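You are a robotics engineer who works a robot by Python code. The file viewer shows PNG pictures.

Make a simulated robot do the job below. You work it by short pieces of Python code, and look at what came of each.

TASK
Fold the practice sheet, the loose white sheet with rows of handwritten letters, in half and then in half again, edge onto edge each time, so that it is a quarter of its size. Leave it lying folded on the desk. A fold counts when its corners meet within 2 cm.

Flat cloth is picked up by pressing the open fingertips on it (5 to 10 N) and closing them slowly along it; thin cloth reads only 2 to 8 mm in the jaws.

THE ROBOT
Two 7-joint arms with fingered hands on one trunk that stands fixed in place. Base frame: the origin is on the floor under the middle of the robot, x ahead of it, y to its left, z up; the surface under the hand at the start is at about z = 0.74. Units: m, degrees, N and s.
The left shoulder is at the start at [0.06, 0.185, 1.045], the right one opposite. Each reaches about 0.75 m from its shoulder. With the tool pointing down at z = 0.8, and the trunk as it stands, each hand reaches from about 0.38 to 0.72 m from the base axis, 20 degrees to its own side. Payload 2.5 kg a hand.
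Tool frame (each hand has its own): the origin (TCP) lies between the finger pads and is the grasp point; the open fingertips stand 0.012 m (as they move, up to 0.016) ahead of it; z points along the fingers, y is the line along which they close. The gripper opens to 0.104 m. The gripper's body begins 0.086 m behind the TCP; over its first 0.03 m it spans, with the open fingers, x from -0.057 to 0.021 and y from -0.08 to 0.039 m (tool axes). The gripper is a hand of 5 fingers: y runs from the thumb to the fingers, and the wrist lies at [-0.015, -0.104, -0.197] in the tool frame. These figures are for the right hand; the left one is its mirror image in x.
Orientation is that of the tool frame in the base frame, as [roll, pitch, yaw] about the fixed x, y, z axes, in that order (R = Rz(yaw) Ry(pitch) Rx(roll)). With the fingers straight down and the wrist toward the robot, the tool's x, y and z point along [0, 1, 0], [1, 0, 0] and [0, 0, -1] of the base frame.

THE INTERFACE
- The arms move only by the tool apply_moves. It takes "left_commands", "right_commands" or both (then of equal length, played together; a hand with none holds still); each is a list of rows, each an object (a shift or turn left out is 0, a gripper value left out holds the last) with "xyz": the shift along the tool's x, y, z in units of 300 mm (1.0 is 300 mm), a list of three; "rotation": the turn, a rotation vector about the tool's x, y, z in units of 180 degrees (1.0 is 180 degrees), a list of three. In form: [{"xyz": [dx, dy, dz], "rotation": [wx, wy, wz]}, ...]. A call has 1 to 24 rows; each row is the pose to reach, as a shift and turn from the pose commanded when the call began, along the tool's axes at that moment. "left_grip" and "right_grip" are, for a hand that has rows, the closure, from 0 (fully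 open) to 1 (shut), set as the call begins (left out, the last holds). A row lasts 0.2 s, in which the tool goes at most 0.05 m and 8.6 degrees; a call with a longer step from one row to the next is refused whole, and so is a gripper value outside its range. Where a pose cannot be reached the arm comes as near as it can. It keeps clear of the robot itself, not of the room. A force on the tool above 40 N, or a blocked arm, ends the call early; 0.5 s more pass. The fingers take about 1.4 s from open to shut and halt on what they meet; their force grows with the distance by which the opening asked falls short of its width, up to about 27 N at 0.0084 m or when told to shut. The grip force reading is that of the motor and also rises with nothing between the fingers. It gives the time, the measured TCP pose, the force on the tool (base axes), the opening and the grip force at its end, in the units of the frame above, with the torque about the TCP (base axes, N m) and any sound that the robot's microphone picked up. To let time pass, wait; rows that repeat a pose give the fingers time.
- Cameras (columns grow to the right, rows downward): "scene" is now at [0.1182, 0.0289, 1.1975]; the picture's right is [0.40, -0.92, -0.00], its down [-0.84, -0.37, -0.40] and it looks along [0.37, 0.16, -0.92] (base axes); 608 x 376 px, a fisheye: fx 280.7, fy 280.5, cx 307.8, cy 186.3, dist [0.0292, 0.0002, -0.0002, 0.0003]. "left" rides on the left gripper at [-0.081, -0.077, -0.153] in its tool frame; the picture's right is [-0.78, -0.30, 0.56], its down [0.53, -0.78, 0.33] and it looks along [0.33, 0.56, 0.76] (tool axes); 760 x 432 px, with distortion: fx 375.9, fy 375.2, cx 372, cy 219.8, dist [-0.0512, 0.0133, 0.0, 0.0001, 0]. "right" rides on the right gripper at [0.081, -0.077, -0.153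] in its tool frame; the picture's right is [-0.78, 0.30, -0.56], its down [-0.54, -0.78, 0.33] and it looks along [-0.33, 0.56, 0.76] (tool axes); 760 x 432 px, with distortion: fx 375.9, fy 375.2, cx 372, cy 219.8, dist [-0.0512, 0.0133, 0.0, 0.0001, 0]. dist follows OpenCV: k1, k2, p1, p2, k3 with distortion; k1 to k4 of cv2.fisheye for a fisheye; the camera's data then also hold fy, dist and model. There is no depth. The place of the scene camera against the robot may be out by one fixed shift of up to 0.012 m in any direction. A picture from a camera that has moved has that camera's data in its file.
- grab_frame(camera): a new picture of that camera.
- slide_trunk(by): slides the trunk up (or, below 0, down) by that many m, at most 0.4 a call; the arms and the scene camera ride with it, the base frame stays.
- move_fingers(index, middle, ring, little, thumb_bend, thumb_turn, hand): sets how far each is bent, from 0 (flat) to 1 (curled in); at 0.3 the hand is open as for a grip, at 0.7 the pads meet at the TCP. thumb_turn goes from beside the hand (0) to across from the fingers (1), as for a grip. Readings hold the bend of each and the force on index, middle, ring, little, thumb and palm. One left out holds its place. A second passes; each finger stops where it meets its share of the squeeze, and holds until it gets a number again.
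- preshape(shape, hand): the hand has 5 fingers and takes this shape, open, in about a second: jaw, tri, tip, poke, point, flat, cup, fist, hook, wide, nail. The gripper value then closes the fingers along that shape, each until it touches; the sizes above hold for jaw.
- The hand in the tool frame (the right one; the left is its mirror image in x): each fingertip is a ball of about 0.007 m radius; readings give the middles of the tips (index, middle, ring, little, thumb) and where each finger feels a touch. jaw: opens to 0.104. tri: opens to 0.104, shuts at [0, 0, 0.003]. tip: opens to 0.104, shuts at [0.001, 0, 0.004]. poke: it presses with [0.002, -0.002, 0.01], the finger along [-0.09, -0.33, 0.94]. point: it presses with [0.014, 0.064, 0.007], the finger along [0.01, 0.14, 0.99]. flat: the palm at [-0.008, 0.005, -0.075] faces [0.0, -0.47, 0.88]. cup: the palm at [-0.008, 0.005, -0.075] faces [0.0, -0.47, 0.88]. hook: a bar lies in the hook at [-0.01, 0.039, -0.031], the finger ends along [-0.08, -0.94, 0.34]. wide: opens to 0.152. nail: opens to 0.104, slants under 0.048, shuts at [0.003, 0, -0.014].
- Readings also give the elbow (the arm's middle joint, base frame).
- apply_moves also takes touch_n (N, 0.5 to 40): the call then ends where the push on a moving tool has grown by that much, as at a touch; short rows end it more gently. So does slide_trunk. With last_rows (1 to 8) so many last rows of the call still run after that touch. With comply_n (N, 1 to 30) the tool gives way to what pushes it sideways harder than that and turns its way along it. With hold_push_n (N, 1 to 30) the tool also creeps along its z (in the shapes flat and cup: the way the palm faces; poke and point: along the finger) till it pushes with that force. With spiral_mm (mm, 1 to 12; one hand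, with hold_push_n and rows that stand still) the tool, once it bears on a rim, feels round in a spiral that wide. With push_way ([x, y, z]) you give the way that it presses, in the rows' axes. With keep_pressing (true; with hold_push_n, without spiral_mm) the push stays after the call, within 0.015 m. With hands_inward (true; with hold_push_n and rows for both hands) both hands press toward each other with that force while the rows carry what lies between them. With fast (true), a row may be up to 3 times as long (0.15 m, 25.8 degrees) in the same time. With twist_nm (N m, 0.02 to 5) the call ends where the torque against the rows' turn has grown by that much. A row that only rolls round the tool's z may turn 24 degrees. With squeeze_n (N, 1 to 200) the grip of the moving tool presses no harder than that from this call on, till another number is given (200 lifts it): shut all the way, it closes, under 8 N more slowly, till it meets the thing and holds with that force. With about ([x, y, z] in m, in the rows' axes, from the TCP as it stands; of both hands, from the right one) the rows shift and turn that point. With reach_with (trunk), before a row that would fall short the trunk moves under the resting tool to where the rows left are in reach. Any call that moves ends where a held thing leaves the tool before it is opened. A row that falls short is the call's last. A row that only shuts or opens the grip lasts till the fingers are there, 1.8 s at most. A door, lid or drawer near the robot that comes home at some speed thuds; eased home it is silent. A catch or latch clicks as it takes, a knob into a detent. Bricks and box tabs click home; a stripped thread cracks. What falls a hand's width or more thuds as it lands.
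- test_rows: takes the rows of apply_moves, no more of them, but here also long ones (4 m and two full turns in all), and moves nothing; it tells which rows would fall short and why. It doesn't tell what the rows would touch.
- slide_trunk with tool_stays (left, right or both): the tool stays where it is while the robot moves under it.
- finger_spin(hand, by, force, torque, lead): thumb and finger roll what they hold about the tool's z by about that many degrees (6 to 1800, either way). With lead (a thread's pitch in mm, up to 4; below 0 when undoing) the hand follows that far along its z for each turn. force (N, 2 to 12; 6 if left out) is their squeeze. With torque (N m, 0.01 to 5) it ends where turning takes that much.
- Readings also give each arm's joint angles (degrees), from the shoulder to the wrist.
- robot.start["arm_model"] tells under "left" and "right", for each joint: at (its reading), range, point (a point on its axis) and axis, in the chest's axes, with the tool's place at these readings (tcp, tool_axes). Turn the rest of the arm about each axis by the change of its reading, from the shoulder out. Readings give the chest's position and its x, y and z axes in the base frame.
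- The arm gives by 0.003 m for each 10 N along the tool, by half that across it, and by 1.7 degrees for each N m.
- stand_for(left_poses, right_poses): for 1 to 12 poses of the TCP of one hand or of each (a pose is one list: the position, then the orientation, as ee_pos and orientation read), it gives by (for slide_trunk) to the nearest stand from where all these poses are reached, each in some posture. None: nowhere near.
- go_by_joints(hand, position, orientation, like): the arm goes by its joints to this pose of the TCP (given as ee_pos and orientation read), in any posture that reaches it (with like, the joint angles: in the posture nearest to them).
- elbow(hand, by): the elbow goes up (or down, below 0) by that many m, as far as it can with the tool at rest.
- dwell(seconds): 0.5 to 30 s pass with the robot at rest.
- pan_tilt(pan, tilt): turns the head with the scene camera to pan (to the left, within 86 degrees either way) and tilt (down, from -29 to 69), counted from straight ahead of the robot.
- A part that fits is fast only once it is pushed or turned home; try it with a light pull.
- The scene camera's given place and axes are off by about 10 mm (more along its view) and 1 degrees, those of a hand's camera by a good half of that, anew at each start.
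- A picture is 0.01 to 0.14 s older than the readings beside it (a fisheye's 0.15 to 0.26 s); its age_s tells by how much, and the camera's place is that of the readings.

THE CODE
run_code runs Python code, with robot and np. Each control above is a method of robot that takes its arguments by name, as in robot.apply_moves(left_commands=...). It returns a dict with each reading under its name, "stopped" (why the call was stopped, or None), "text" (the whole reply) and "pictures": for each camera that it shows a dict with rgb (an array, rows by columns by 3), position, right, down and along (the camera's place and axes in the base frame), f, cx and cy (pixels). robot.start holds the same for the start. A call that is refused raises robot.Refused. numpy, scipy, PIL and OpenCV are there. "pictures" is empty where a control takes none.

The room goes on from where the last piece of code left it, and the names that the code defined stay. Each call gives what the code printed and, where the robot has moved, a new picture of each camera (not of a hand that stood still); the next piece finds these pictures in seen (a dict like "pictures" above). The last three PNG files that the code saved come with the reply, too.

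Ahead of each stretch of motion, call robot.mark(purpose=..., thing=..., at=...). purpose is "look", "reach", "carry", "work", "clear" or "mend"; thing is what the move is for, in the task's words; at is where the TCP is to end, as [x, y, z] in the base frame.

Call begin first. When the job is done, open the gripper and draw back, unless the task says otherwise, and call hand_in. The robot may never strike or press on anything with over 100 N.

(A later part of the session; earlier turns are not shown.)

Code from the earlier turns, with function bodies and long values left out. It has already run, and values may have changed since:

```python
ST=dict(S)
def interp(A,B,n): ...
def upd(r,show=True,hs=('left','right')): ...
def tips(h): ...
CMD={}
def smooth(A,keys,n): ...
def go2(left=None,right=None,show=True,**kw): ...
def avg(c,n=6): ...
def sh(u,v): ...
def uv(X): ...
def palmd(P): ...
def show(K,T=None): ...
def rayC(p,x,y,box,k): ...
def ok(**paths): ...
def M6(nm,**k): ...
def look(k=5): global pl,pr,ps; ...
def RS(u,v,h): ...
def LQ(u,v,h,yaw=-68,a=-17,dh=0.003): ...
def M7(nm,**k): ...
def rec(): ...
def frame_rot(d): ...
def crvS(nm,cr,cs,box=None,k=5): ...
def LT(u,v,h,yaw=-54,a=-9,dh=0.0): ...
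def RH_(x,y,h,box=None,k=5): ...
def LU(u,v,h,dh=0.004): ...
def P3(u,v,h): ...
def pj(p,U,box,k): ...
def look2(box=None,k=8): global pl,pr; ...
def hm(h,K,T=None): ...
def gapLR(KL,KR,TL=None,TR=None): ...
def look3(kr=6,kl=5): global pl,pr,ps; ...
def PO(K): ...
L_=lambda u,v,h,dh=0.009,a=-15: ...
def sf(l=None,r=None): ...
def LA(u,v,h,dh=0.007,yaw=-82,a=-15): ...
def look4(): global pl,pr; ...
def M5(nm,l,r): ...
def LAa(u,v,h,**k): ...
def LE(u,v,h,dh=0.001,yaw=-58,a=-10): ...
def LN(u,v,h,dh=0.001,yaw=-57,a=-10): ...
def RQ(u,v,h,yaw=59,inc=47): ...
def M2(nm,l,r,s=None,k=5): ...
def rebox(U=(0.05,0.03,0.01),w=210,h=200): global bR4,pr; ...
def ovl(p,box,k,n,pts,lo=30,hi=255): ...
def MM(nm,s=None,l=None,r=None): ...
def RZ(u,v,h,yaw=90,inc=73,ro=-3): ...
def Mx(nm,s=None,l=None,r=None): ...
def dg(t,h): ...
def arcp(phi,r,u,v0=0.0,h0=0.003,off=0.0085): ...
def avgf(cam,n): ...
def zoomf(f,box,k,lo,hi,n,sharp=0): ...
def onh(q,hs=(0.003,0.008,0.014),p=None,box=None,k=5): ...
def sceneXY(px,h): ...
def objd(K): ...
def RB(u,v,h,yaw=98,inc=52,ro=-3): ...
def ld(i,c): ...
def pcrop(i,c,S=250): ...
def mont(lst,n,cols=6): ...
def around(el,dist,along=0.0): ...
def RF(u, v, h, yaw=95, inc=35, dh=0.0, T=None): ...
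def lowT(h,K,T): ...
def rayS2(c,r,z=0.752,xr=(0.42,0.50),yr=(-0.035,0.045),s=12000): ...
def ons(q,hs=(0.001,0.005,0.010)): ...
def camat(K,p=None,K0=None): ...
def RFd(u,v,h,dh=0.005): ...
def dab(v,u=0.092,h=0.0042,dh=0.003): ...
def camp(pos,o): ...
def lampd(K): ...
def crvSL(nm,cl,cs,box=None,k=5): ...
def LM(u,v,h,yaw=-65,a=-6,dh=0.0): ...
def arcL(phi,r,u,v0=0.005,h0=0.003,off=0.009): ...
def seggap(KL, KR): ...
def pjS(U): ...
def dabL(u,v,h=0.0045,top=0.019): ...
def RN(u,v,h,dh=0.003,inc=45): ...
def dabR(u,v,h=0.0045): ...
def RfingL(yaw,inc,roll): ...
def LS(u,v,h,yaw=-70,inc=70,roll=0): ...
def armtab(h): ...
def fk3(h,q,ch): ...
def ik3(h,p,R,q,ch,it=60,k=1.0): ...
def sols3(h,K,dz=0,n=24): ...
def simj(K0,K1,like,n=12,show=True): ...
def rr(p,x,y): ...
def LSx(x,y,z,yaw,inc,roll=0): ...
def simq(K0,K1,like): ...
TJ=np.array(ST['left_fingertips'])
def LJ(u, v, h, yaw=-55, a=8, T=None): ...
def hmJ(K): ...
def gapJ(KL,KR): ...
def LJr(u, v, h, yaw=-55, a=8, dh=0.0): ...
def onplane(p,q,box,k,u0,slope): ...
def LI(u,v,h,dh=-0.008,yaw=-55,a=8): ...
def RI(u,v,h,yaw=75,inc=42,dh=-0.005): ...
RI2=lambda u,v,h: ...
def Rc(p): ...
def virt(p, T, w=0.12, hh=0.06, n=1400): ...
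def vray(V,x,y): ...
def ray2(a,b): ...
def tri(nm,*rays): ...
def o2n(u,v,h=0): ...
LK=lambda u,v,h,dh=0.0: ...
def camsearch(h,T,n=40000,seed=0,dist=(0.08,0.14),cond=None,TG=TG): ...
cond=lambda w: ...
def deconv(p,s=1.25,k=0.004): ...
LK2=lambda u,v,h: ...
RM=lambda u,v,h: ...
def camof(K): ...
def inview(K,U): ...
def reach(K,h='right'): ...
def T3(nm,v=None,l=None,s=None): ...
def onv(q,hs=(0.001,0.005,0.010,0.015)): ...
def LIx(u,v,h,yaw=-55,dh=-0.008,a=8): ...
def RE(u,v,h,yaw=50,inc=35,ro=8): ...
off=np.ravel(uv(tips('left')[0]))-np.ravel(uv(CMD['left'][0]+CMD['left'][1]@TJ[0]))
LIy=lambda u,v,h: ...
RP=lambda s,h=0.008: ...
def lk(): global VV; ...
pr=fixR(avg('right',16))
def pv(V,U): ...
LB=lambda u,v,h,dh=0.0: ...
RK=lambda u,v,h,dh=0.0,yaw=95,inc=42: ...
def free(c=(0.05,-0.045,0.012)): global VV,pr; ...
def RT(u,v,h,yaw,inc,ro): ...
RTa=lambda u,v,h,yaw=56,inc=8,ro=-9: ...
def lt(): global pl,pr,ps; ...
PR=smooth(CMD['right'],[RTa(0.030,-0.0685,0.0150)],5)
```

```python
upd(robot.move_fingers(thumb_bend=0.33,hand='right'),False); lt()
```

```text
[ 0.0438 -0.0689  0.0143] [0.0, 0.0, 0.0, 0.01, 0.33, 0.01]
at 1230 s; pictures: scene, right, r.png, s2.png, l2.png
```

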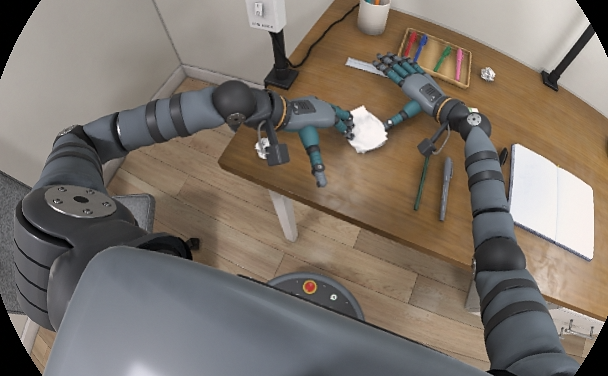

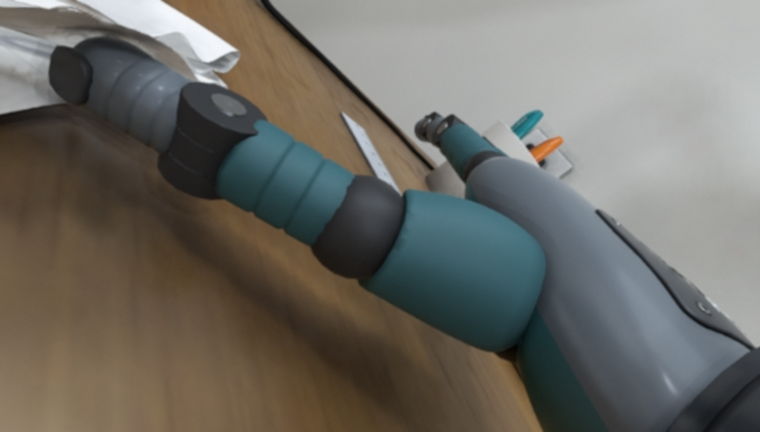

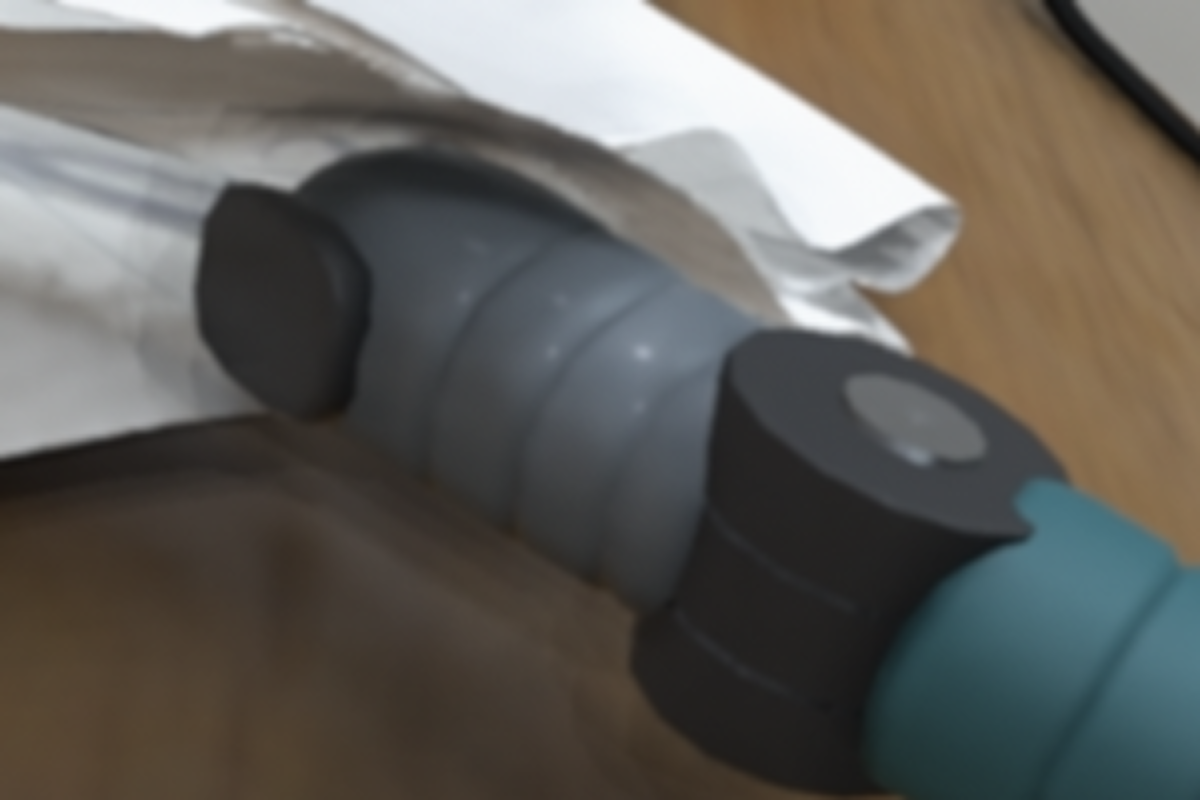

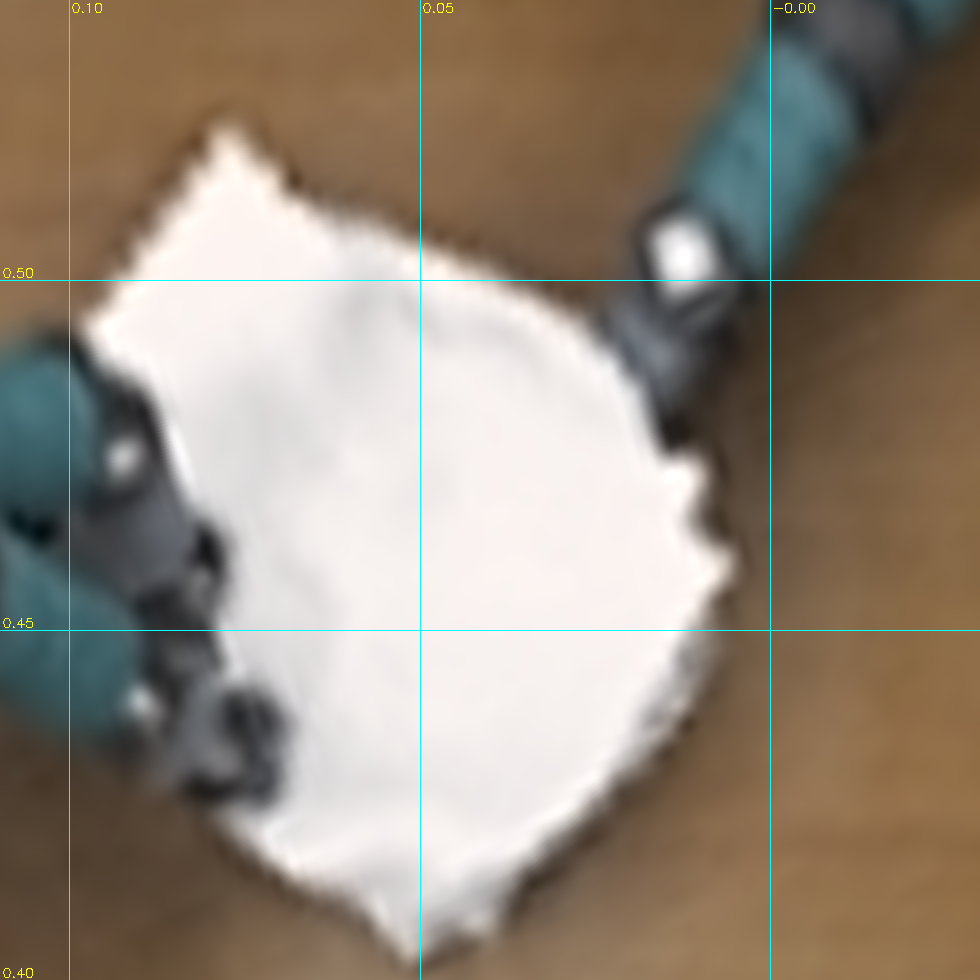

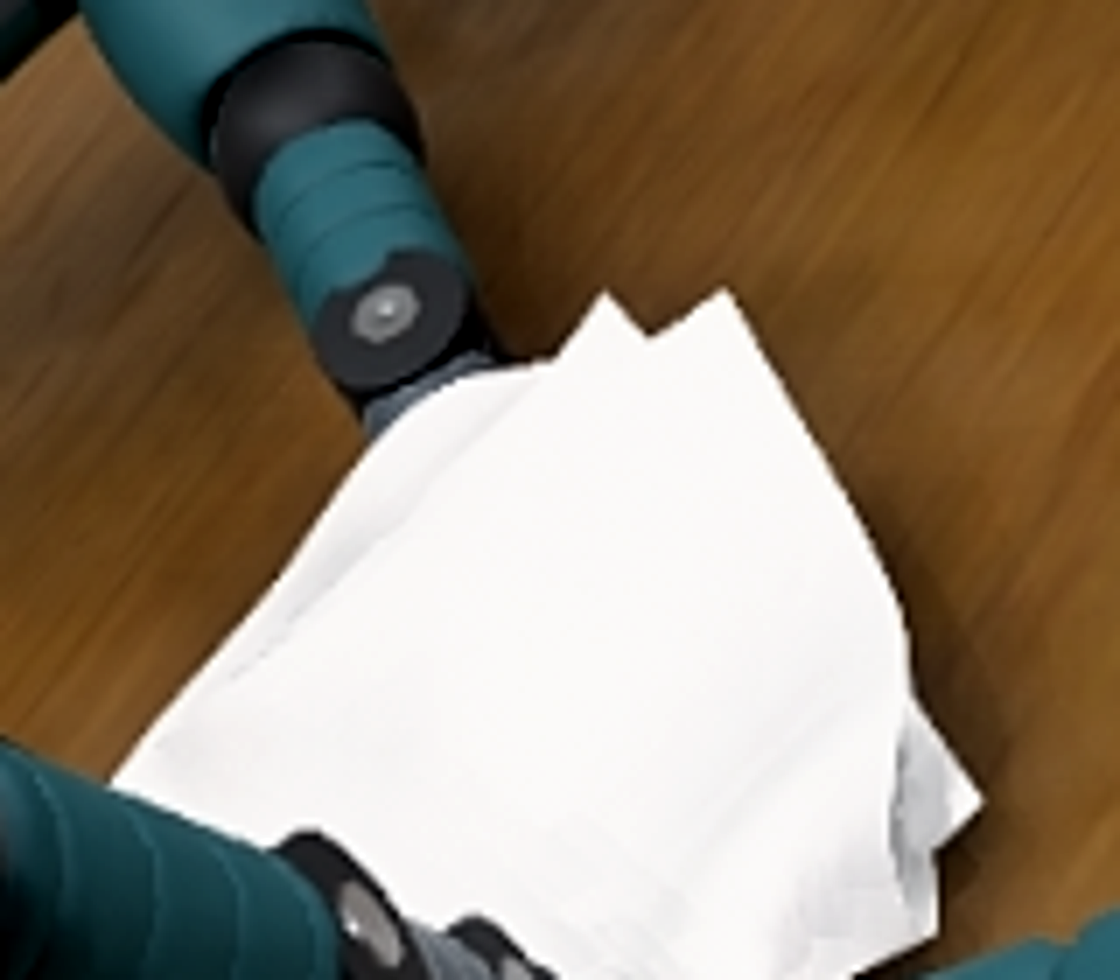

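```python
import time, inspect
free()
print(ST['left_force'] if 'left_force' in ST else [k for k in ST])
```

```text
(-42, 0, 178, 170)
R [[0.1991, -0.1652, 0.0494]] L [[0.0549, -0.0042, 0.0102], [0.0721, -0.0067, 0.0089]]
['stopped', 'text', 'clock', 'left_ee_pos', 'left_orientation', 'left_wrist_force', 'left_wrist_torque', 'left_width', 'left_grip_force', 'left_shape', 'left_bend', 'left_finger forces', 'left_fingertips', 'left_joint angles', 'left_elbow', 'right_ee_pos', 'right_orientation', 'right_wrist_force', 'right_wrist_torque', 'right_width', 'right_grip_force', 'right_shape', 'right_bend', 'right_finger forces', 'right_fingertips', 'right_joint angles', 'right_elbow', 'trunk travel left (down, up)', 'chest position', 'chest axes', 'head pan, tilt', 'pictures', 'arm_model', 'left_mean force', 'right_mean force', "right joints allow a turn about the tool's z of", 'stopped in row 9 (right hand)', 'right_still pressing with', "left joints allow a turn about the tool's z of", 'left_touch', 'stopped in row 2 (left hand)', 'stopped in row 8 (right hand)', 'stopped in row 5 (right hand)', 'right_touch', 'left_still pressing with', 'stopped in row 4 (right hand)', 'stopped in row 3 (right hand)', 'stopped in row 2 (right hand)', 'stopped in row 5 (left hand)', 'stopped in row 8 (left hand)', 'stopped in row 7 (right hand)', 'stopped in row 6 (left hand)', 'stopped in row 6 (right hand)', 'stopped in row 10 (right hand)', 'stopped in row 3 (left hand)', 'stopped in row 15 (right hand)', 'stopped in row 13 (right hand)', 'stopped in row 4 (left hand)', 'stopped in row 10 (left hand)', 'stopped in row 21 (right hand)', 'left hand out of reach, approached as far as the arm can', 'stopped in row 7 (left hand)', 'stopped in row 15 (left hand)', 'stops so far', 'stopped in row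 13 (left hand)', 'stopped in row 16 (right hand)']
at 1230 s; pictures: v.png, s2.png, l2.png
```

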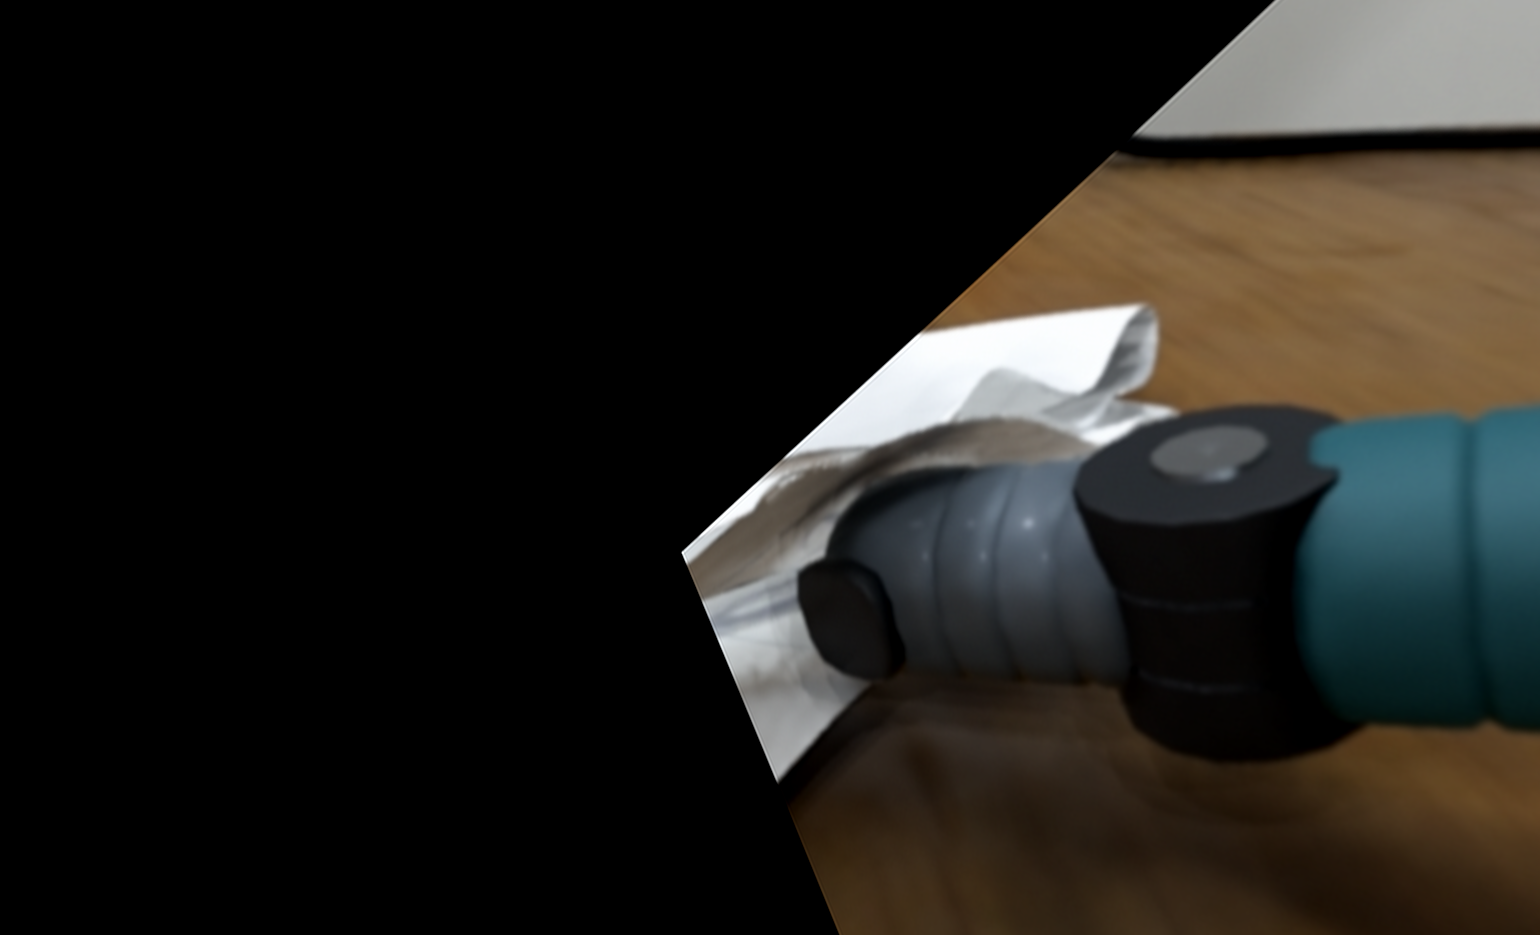

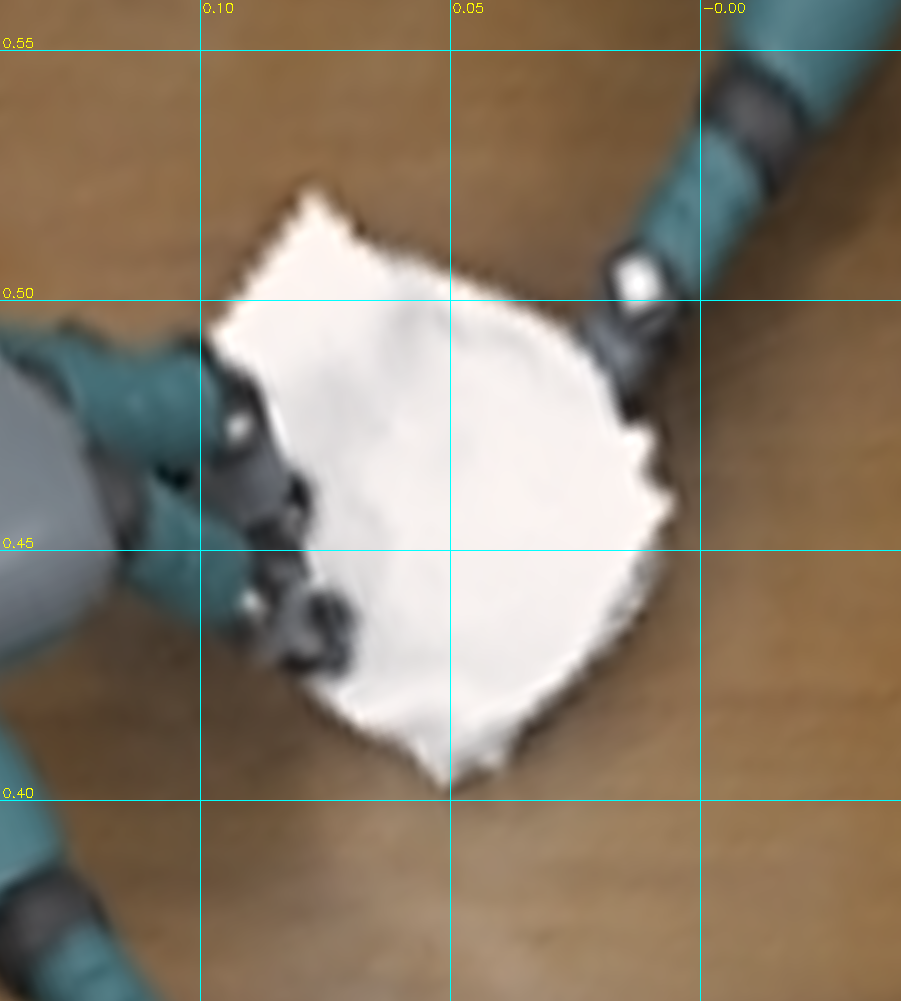

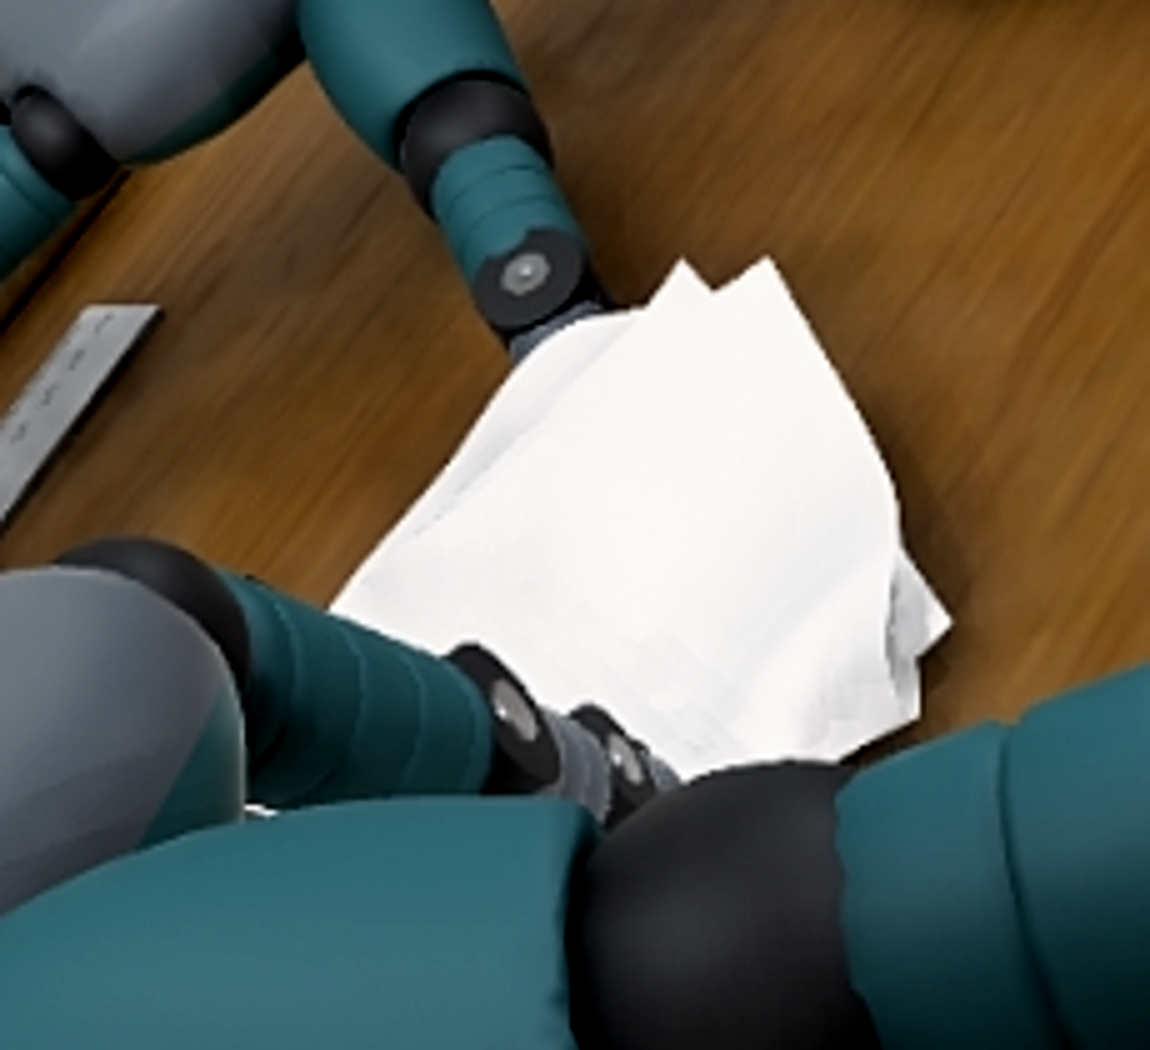

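```python
K=RTa(0.018,-0.0675,0.015)
print(reach(K),objd(K))
robot.mark(purpose='look',thing='inner corner of the practice sheet',at=K[0].tolist())
r=go2(right=interp(CMD['right'],K,4) if False else smooth(CMD['right'],[K],4))
free(c=(0.04,-0.055,0.015))
print(np.round(uv(tips('right')[4]),4))
raw=pr['rgb']; print(raw.shape)
from PIL import Image
im=Image.fromarray(np.clip(raw,0,255).astype(np.uint8)).crop((380,230,760,432)).resize((1520,808),Image.BICUBIC); im.save('raw.png')
```

```text
ok {'eraser': 0.063, 'ball2': 0.201, 'tray1': 0.04, 'tray2': 0.051, 'tray3': 0.09}
stopped: None t 1230.8 chest [0.0028, 0.0003, 1.0555]
right [0.5968, 0.007, 0.7176] [149.4, 9.6, 147.2] F [-0.1, -0.7, -0.3] w 0.1488 g 0.1 ff [0.1, 0.0, 0.0, 0.0, 0.0, 0.1] q [39.0, 9.4, -28.2, 56.4, -99.7, 41.0, 106.0]
(17, 0, 237, 170)
R [[0.1871, -0.1635, 0.049]] L [[0.0549, -0.0042, 0.0103], [0.0721, -0.0066, 0.009]]
[[ 0.032  -0.0669  0.0137]]
(432, 760, 3)
at 1231 s; pictures: scene, right, s2.png, l2.png, raw.png
```

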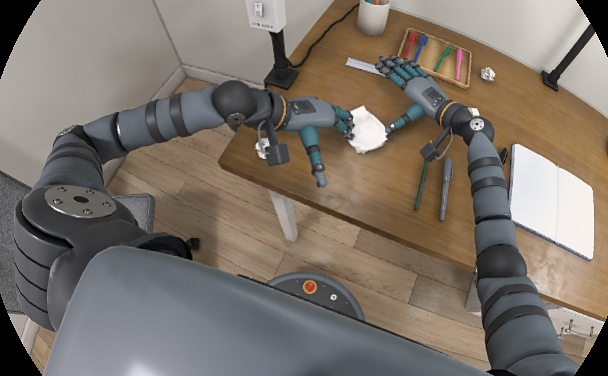

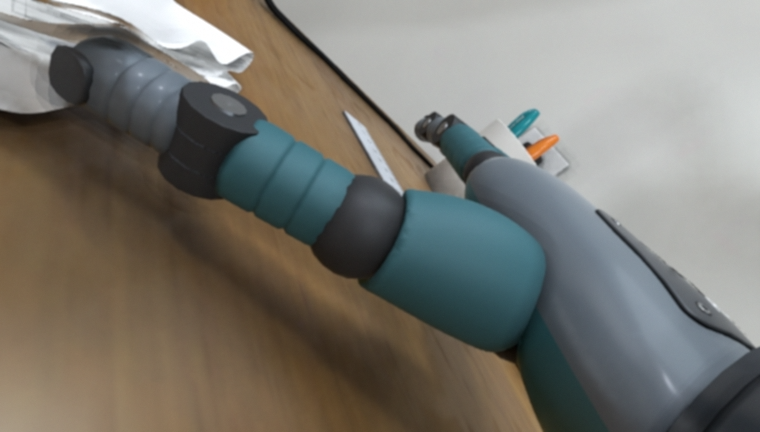

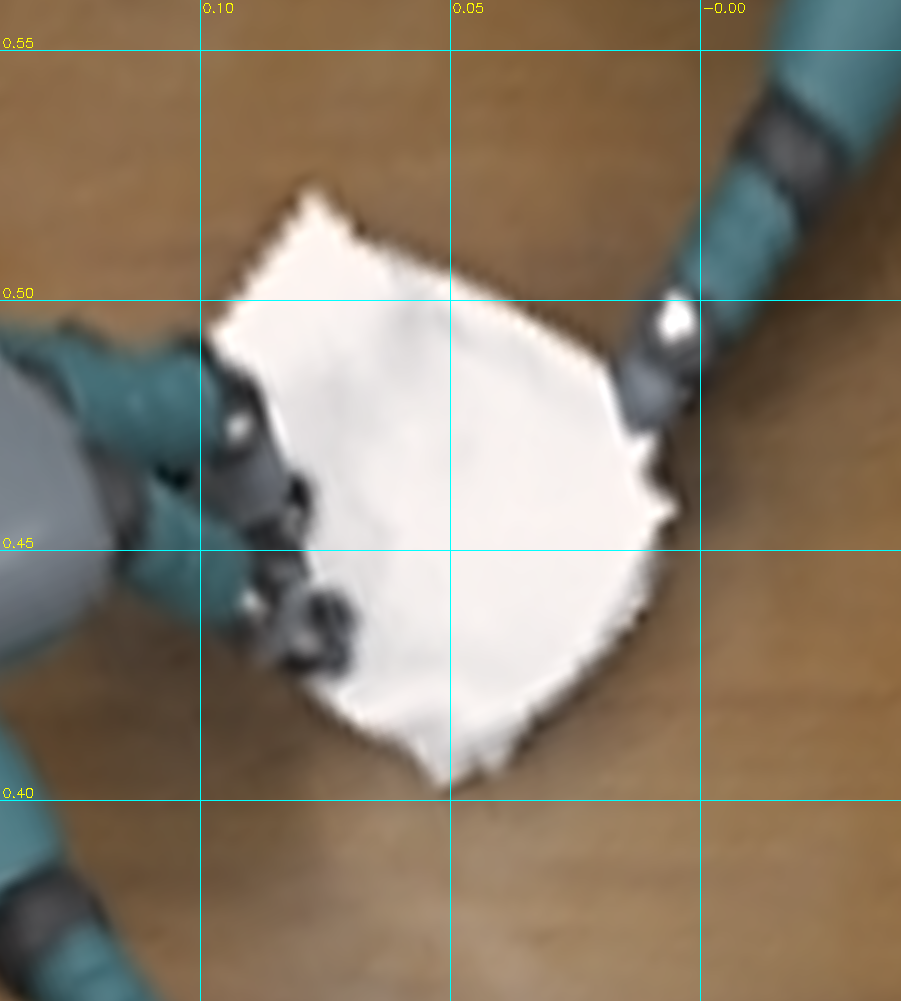

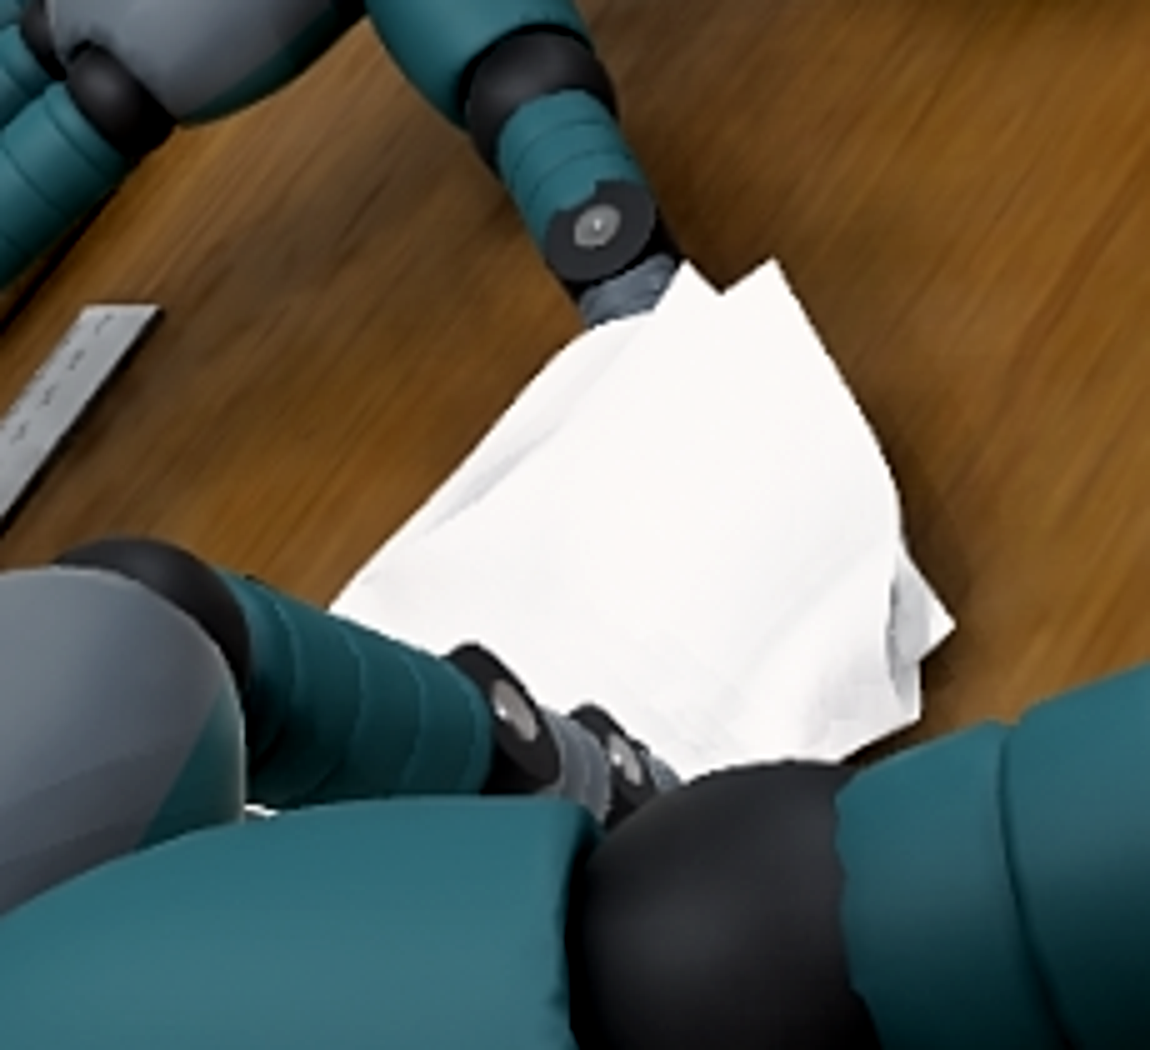

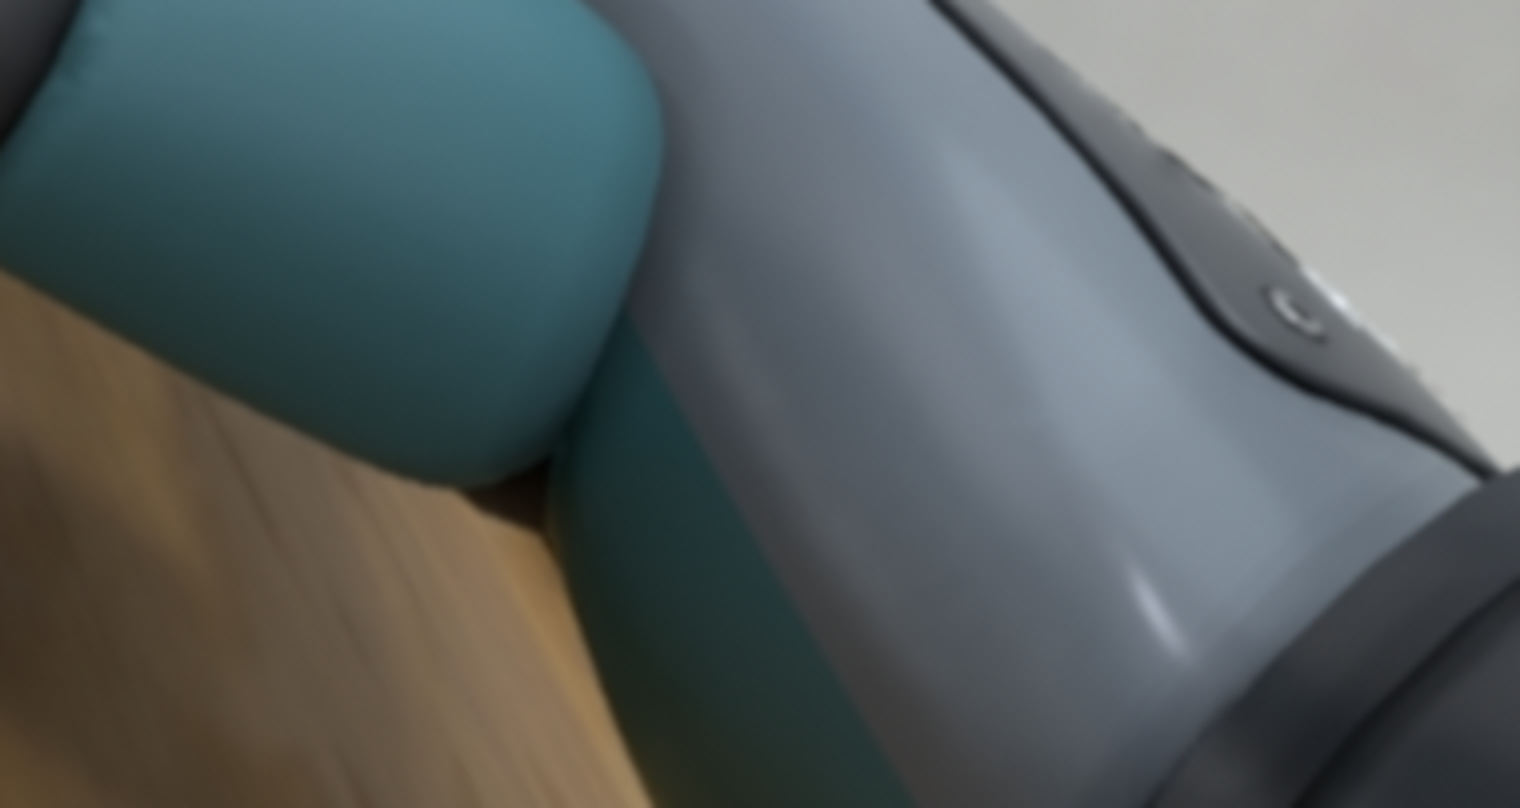

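```python
raw=np.array(avg('right',14)['rgb'],float)
c=np.clip((raw[:140,:270]-40)/(255-40),0,1)*255
Image.fromarray(c.astype(np.uint8)).resize((1620,840),Image.BICUBIC).save('raw.png')
```

```text
at 1231 s; pictures: raw.png
```

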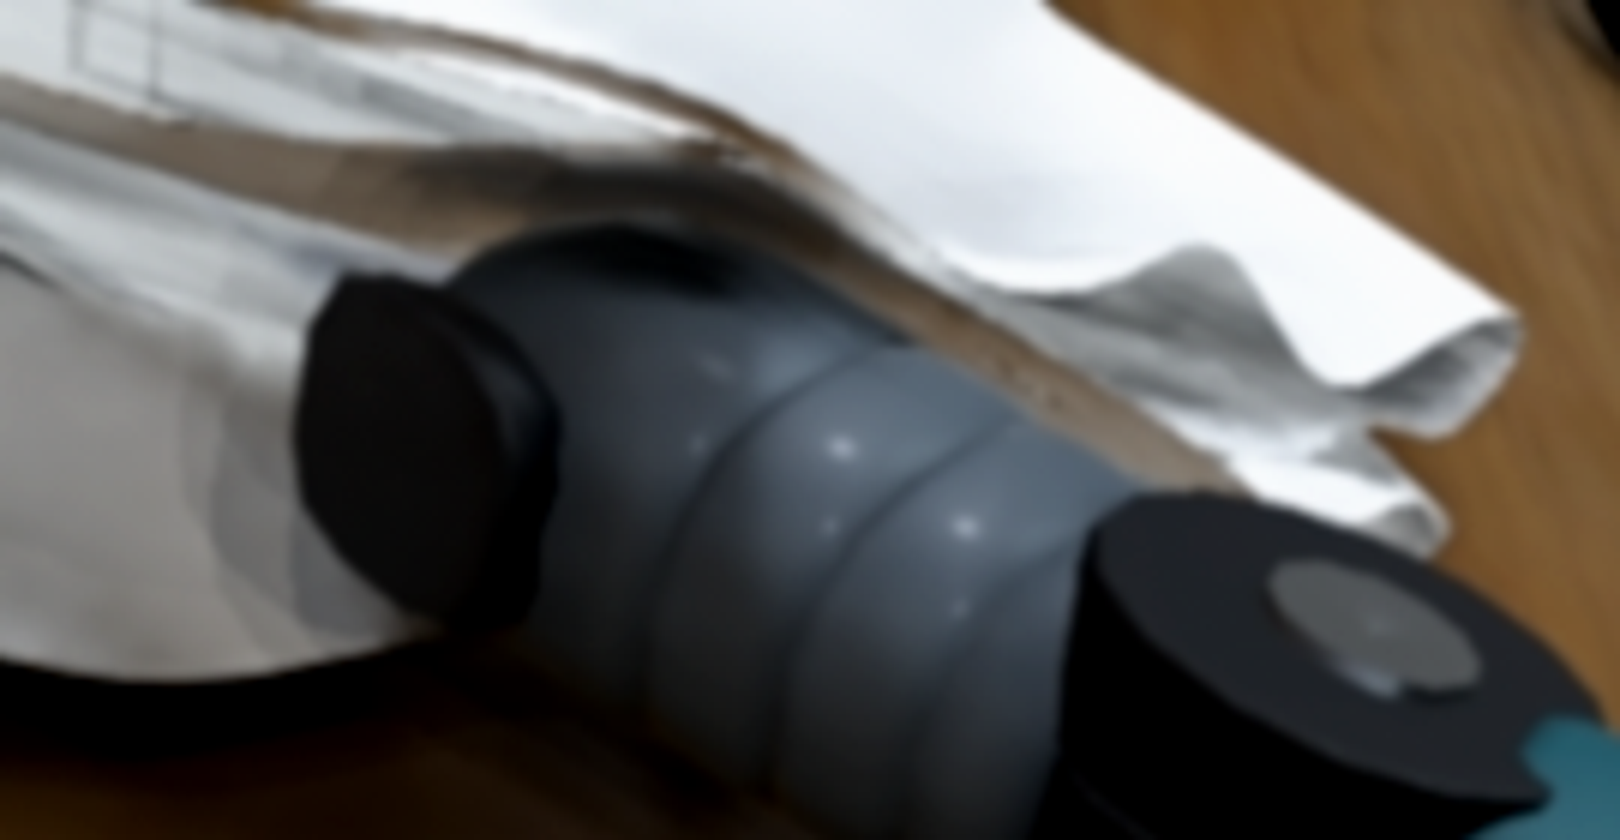

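```python
print(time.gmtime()[3:6]); print(np.round(TJ,4), ST['left_bend'], ST['right_bend'], off)
print(np.round(uv(tips('left'))*1000,1)); print(np.round(uv(tips('right'))*1000,1))
def LRing(u,v,h,yaw=-39,a=8,dh=0.004):
    K=LJr(u,v,h,yaw,a,dh); return (np.r_[sh(u,v),0.74+h]-K[1]@TJ[2],K[1])
Kr=RTa(0.026,-0.054,0.013)
for yaw in(-39,-25,-50):
  for h in(0.045,0.009):
    K=LRing(0.013,-0.052,h,yaw)
    print(yaw,h,reach(K,'left'),round(float(np.min(palmd(K))),3),round(float(lampd(K)),3),gapJ(K,Kr)); show(K,TJ)
print(reach(Kr),objd(Kr))
```

```text
(19, 50, 7)
[[-0.006   0.0542  0.0038]
 [ 0.0111  0.0587  0.0038]
 [ 0.027   0.0593  0.0006]
 [ 0.0474  0.0556 -0.0192]
 [-0.1062 -0.0473 -0.0838]] [0.31, 0.29, 0.3, 0.3, 0.0, 0.05] [0.0, 0.0, 0.0, 0.01, 0.33, 0.01] [-0.0042 -0.0051  0.0003]
[[ 54.9  -4.2  10.3]
 [ 72.1  -6.6   9. ]
 [ 87.9  -6.7   9.2]
 [109.3   0.2  25.2]
 [-37.6 112.2  90.3]]
[[ 174.1 -141.7   44.6]
 [ 187.1 -163.5   49. ]
 [ 179.9 -185.9   51.4]
 [ 157.9 -210.5   55.7]
 [  32.   -66.9   13.7]]
-39 0.045 ok 0.121 0.145 0.0107
[[-0.02, -0.0477, 0.049], [-0.0032, -0.052, 0.0456], [0.013, -0.052, 0.045], [0.0373, -0.0453, 0.0588], [-0.1015, 0.0641, 0.1432]]
-39 0.009 ok 0.097 0.144 -0.0108
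[[-0.02, -0.0477, 0.013], [-0.0032, -0.052, 0.0096], [0.013, -0.052, 0.009], [0.0373, -0.0453, 0.0228], [-0.1015, 0.0641, 0.1072]]
-25 0.045 ok 0.13 0.179 0.0053
[[-0.0201, -0.0559, 0.049], [-0.0027, -0.0559, 0.0456], [0.013, -0.052, 0.045], [0.0349, -0.0397, 0.0588], [-0.1262, 0.033, 0.1432]]
-25 0.009 ok 0.109 0.185 -0.0108
[[-0.0201, -0.0559, 0.013], [-0.0027, -0.0559, 0.0096], [0.013, -0.052, 0.009], [0.0349, -0.0397, 0.0228], [-0.1262, 0.033, 0.1072]]
-50 0.045 ok 0.121 0.108 0.0143
[[-0.0186, -0.0415, 0.049], [-0.0029, -0.0489, 0.0456], [0.013, -0.052, 0.045], [0.0381, -0.0501, 0.0588], [-0.0772, 0.0838, 0.1432]]
-50 0.009 ok 0.098 0.108 -0.011
[[-0.0186, -0.0415, 0.013], [-0.0029, -0.0489, 0.0096], [0.013, -0.052, 0.009], [0.0381, -0.0501, 0.0228], [-0.0772, 0.0838, 0.1072]]
ok {'eraser': 0.074, 'ball2': 0.213, 'tray1': 0.041, 'tray2': 0.062, 'tray3': 0.101}
at 1231 s; pictures: scene
```

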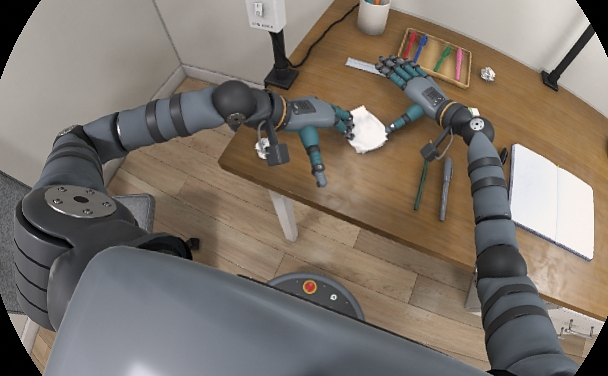

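```python
Kr=RTa(0.026,-0.057,0.0135)
robot.mark(purpose='work',thing='practice sheet (thumb under the top layers as a fulcrum)',at=Kr[0].tolist())
r=go2(right=smooth(CMD['right'],[RTa(0.024,-0.064,0.0145),Kr],5),touch_n=3)
print(np.round(uv(tips('right')[4]),4))
K1=LK2(0.066,-0.002,0.030); K2=LRing(0.045,-0.022,0.058); K3=LRing(0.015,-0.047,0.056)
P=smooth(CMD['left'],[K1,K2,K3],10)
print([gapJ(k,CMD['right']) for k in P], round(min(float(np.min(palmd(k))) for k in P),3), round(min(float(lampd(k)) for k in P),3))
robot.mark(purpose='reach',thing='top corner of the practice sheet',at=K3[0].tolist())
r=go2(left=P)
upd(robot.move_fingers(little=0.1,hand='left'),True,hs=['left'])
free(c=(0.03,-0.05,0.02)); print(np.round(uv(tips('left'))*1000,1))
```

```text
stopped: None t 1232.4 chest [0.0028, 0.0004, 1.0555]
right [0.5946, 0.0207, 0.7182] [149.5, 9.7, 147.4] F [0.4, -2.2, 1.2] w 0.1488 g 0.2 ff [0.1, 0.1, 0.0, 0.0, 0.1, 0.1] q [38.8, 8.2, -29.3, 56.8, -101.2, 39.7, 107.6]
[[ 0.0408 -0.0567  0.0142]]
[0.053, 0.0537, 0.054, 0.0528, 0.0506, 0.0451, 0.0398, 0.0355, 0.0253, 0.0171] 0.063 0.098
stopped: stopped in row 3 (left hand): the held thing left the tool; the commanded pose is now the measured one t 1233.3 chest [0.0036, 0.0006, 1.0555]
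left [0.3877, 0.1156, 0.7534] [171.6, 6.8, 50.9] F [0.3, 0.2, 0.8] w 0.1547 g 0.1 ff [0.0, 0.0, 0.0, 0.0, 0.0, 0.1] q [28.3, 63.0, -49.3, 125.1, 53.4, -44.4, 19.2]
stopped: None t 1235.6 chest [0.0045, 0.0014, 1.0547]
left [0.3785, 0.0317, 0.7966] [171.8, 13.9, 51.1] F [0.4, -0.4, -0.3] w 0.1547 g 0.0 ff [0.0, 0.1, 0.1, 0.0, 0.1, 0.0] q [36.6, 47.8, -50.5, 128.6, 50.4, -60.0, 32.4]
stopped: None t 1236.4 chest [0.0045, 0.0014, 1.0547]
left [0.3784, 0.032, 0.7965] [171.8, 13.9, 51.1] F [1.1, -0.4, -0.3] w 0.1547 g 0.2 ff [0.0, 0.0, 0.0, 0.0, 0.0, 0.0] q [36.5, 47.9, -50.5, 128.6, 50.5, -59.9, 32.3]
(-14, 0, 206, 170)
R [[0.1963, -0.1535, 0.0492]] L [[-0.017, -0.0463, 0.0632], [-0.0008, -0.0497, 0.0584]]
[[-17.  -46.3  63.2]
 [ -0.8 -49.7  58.4]
 [ 15.4 -46.5  58.2]
 [ 44.2 -45.7  73.8]
 [-98.8  68.5 156. ]]
at 1236 s; pictures: scene, right, left, v.png, s2.png, l2.png
```

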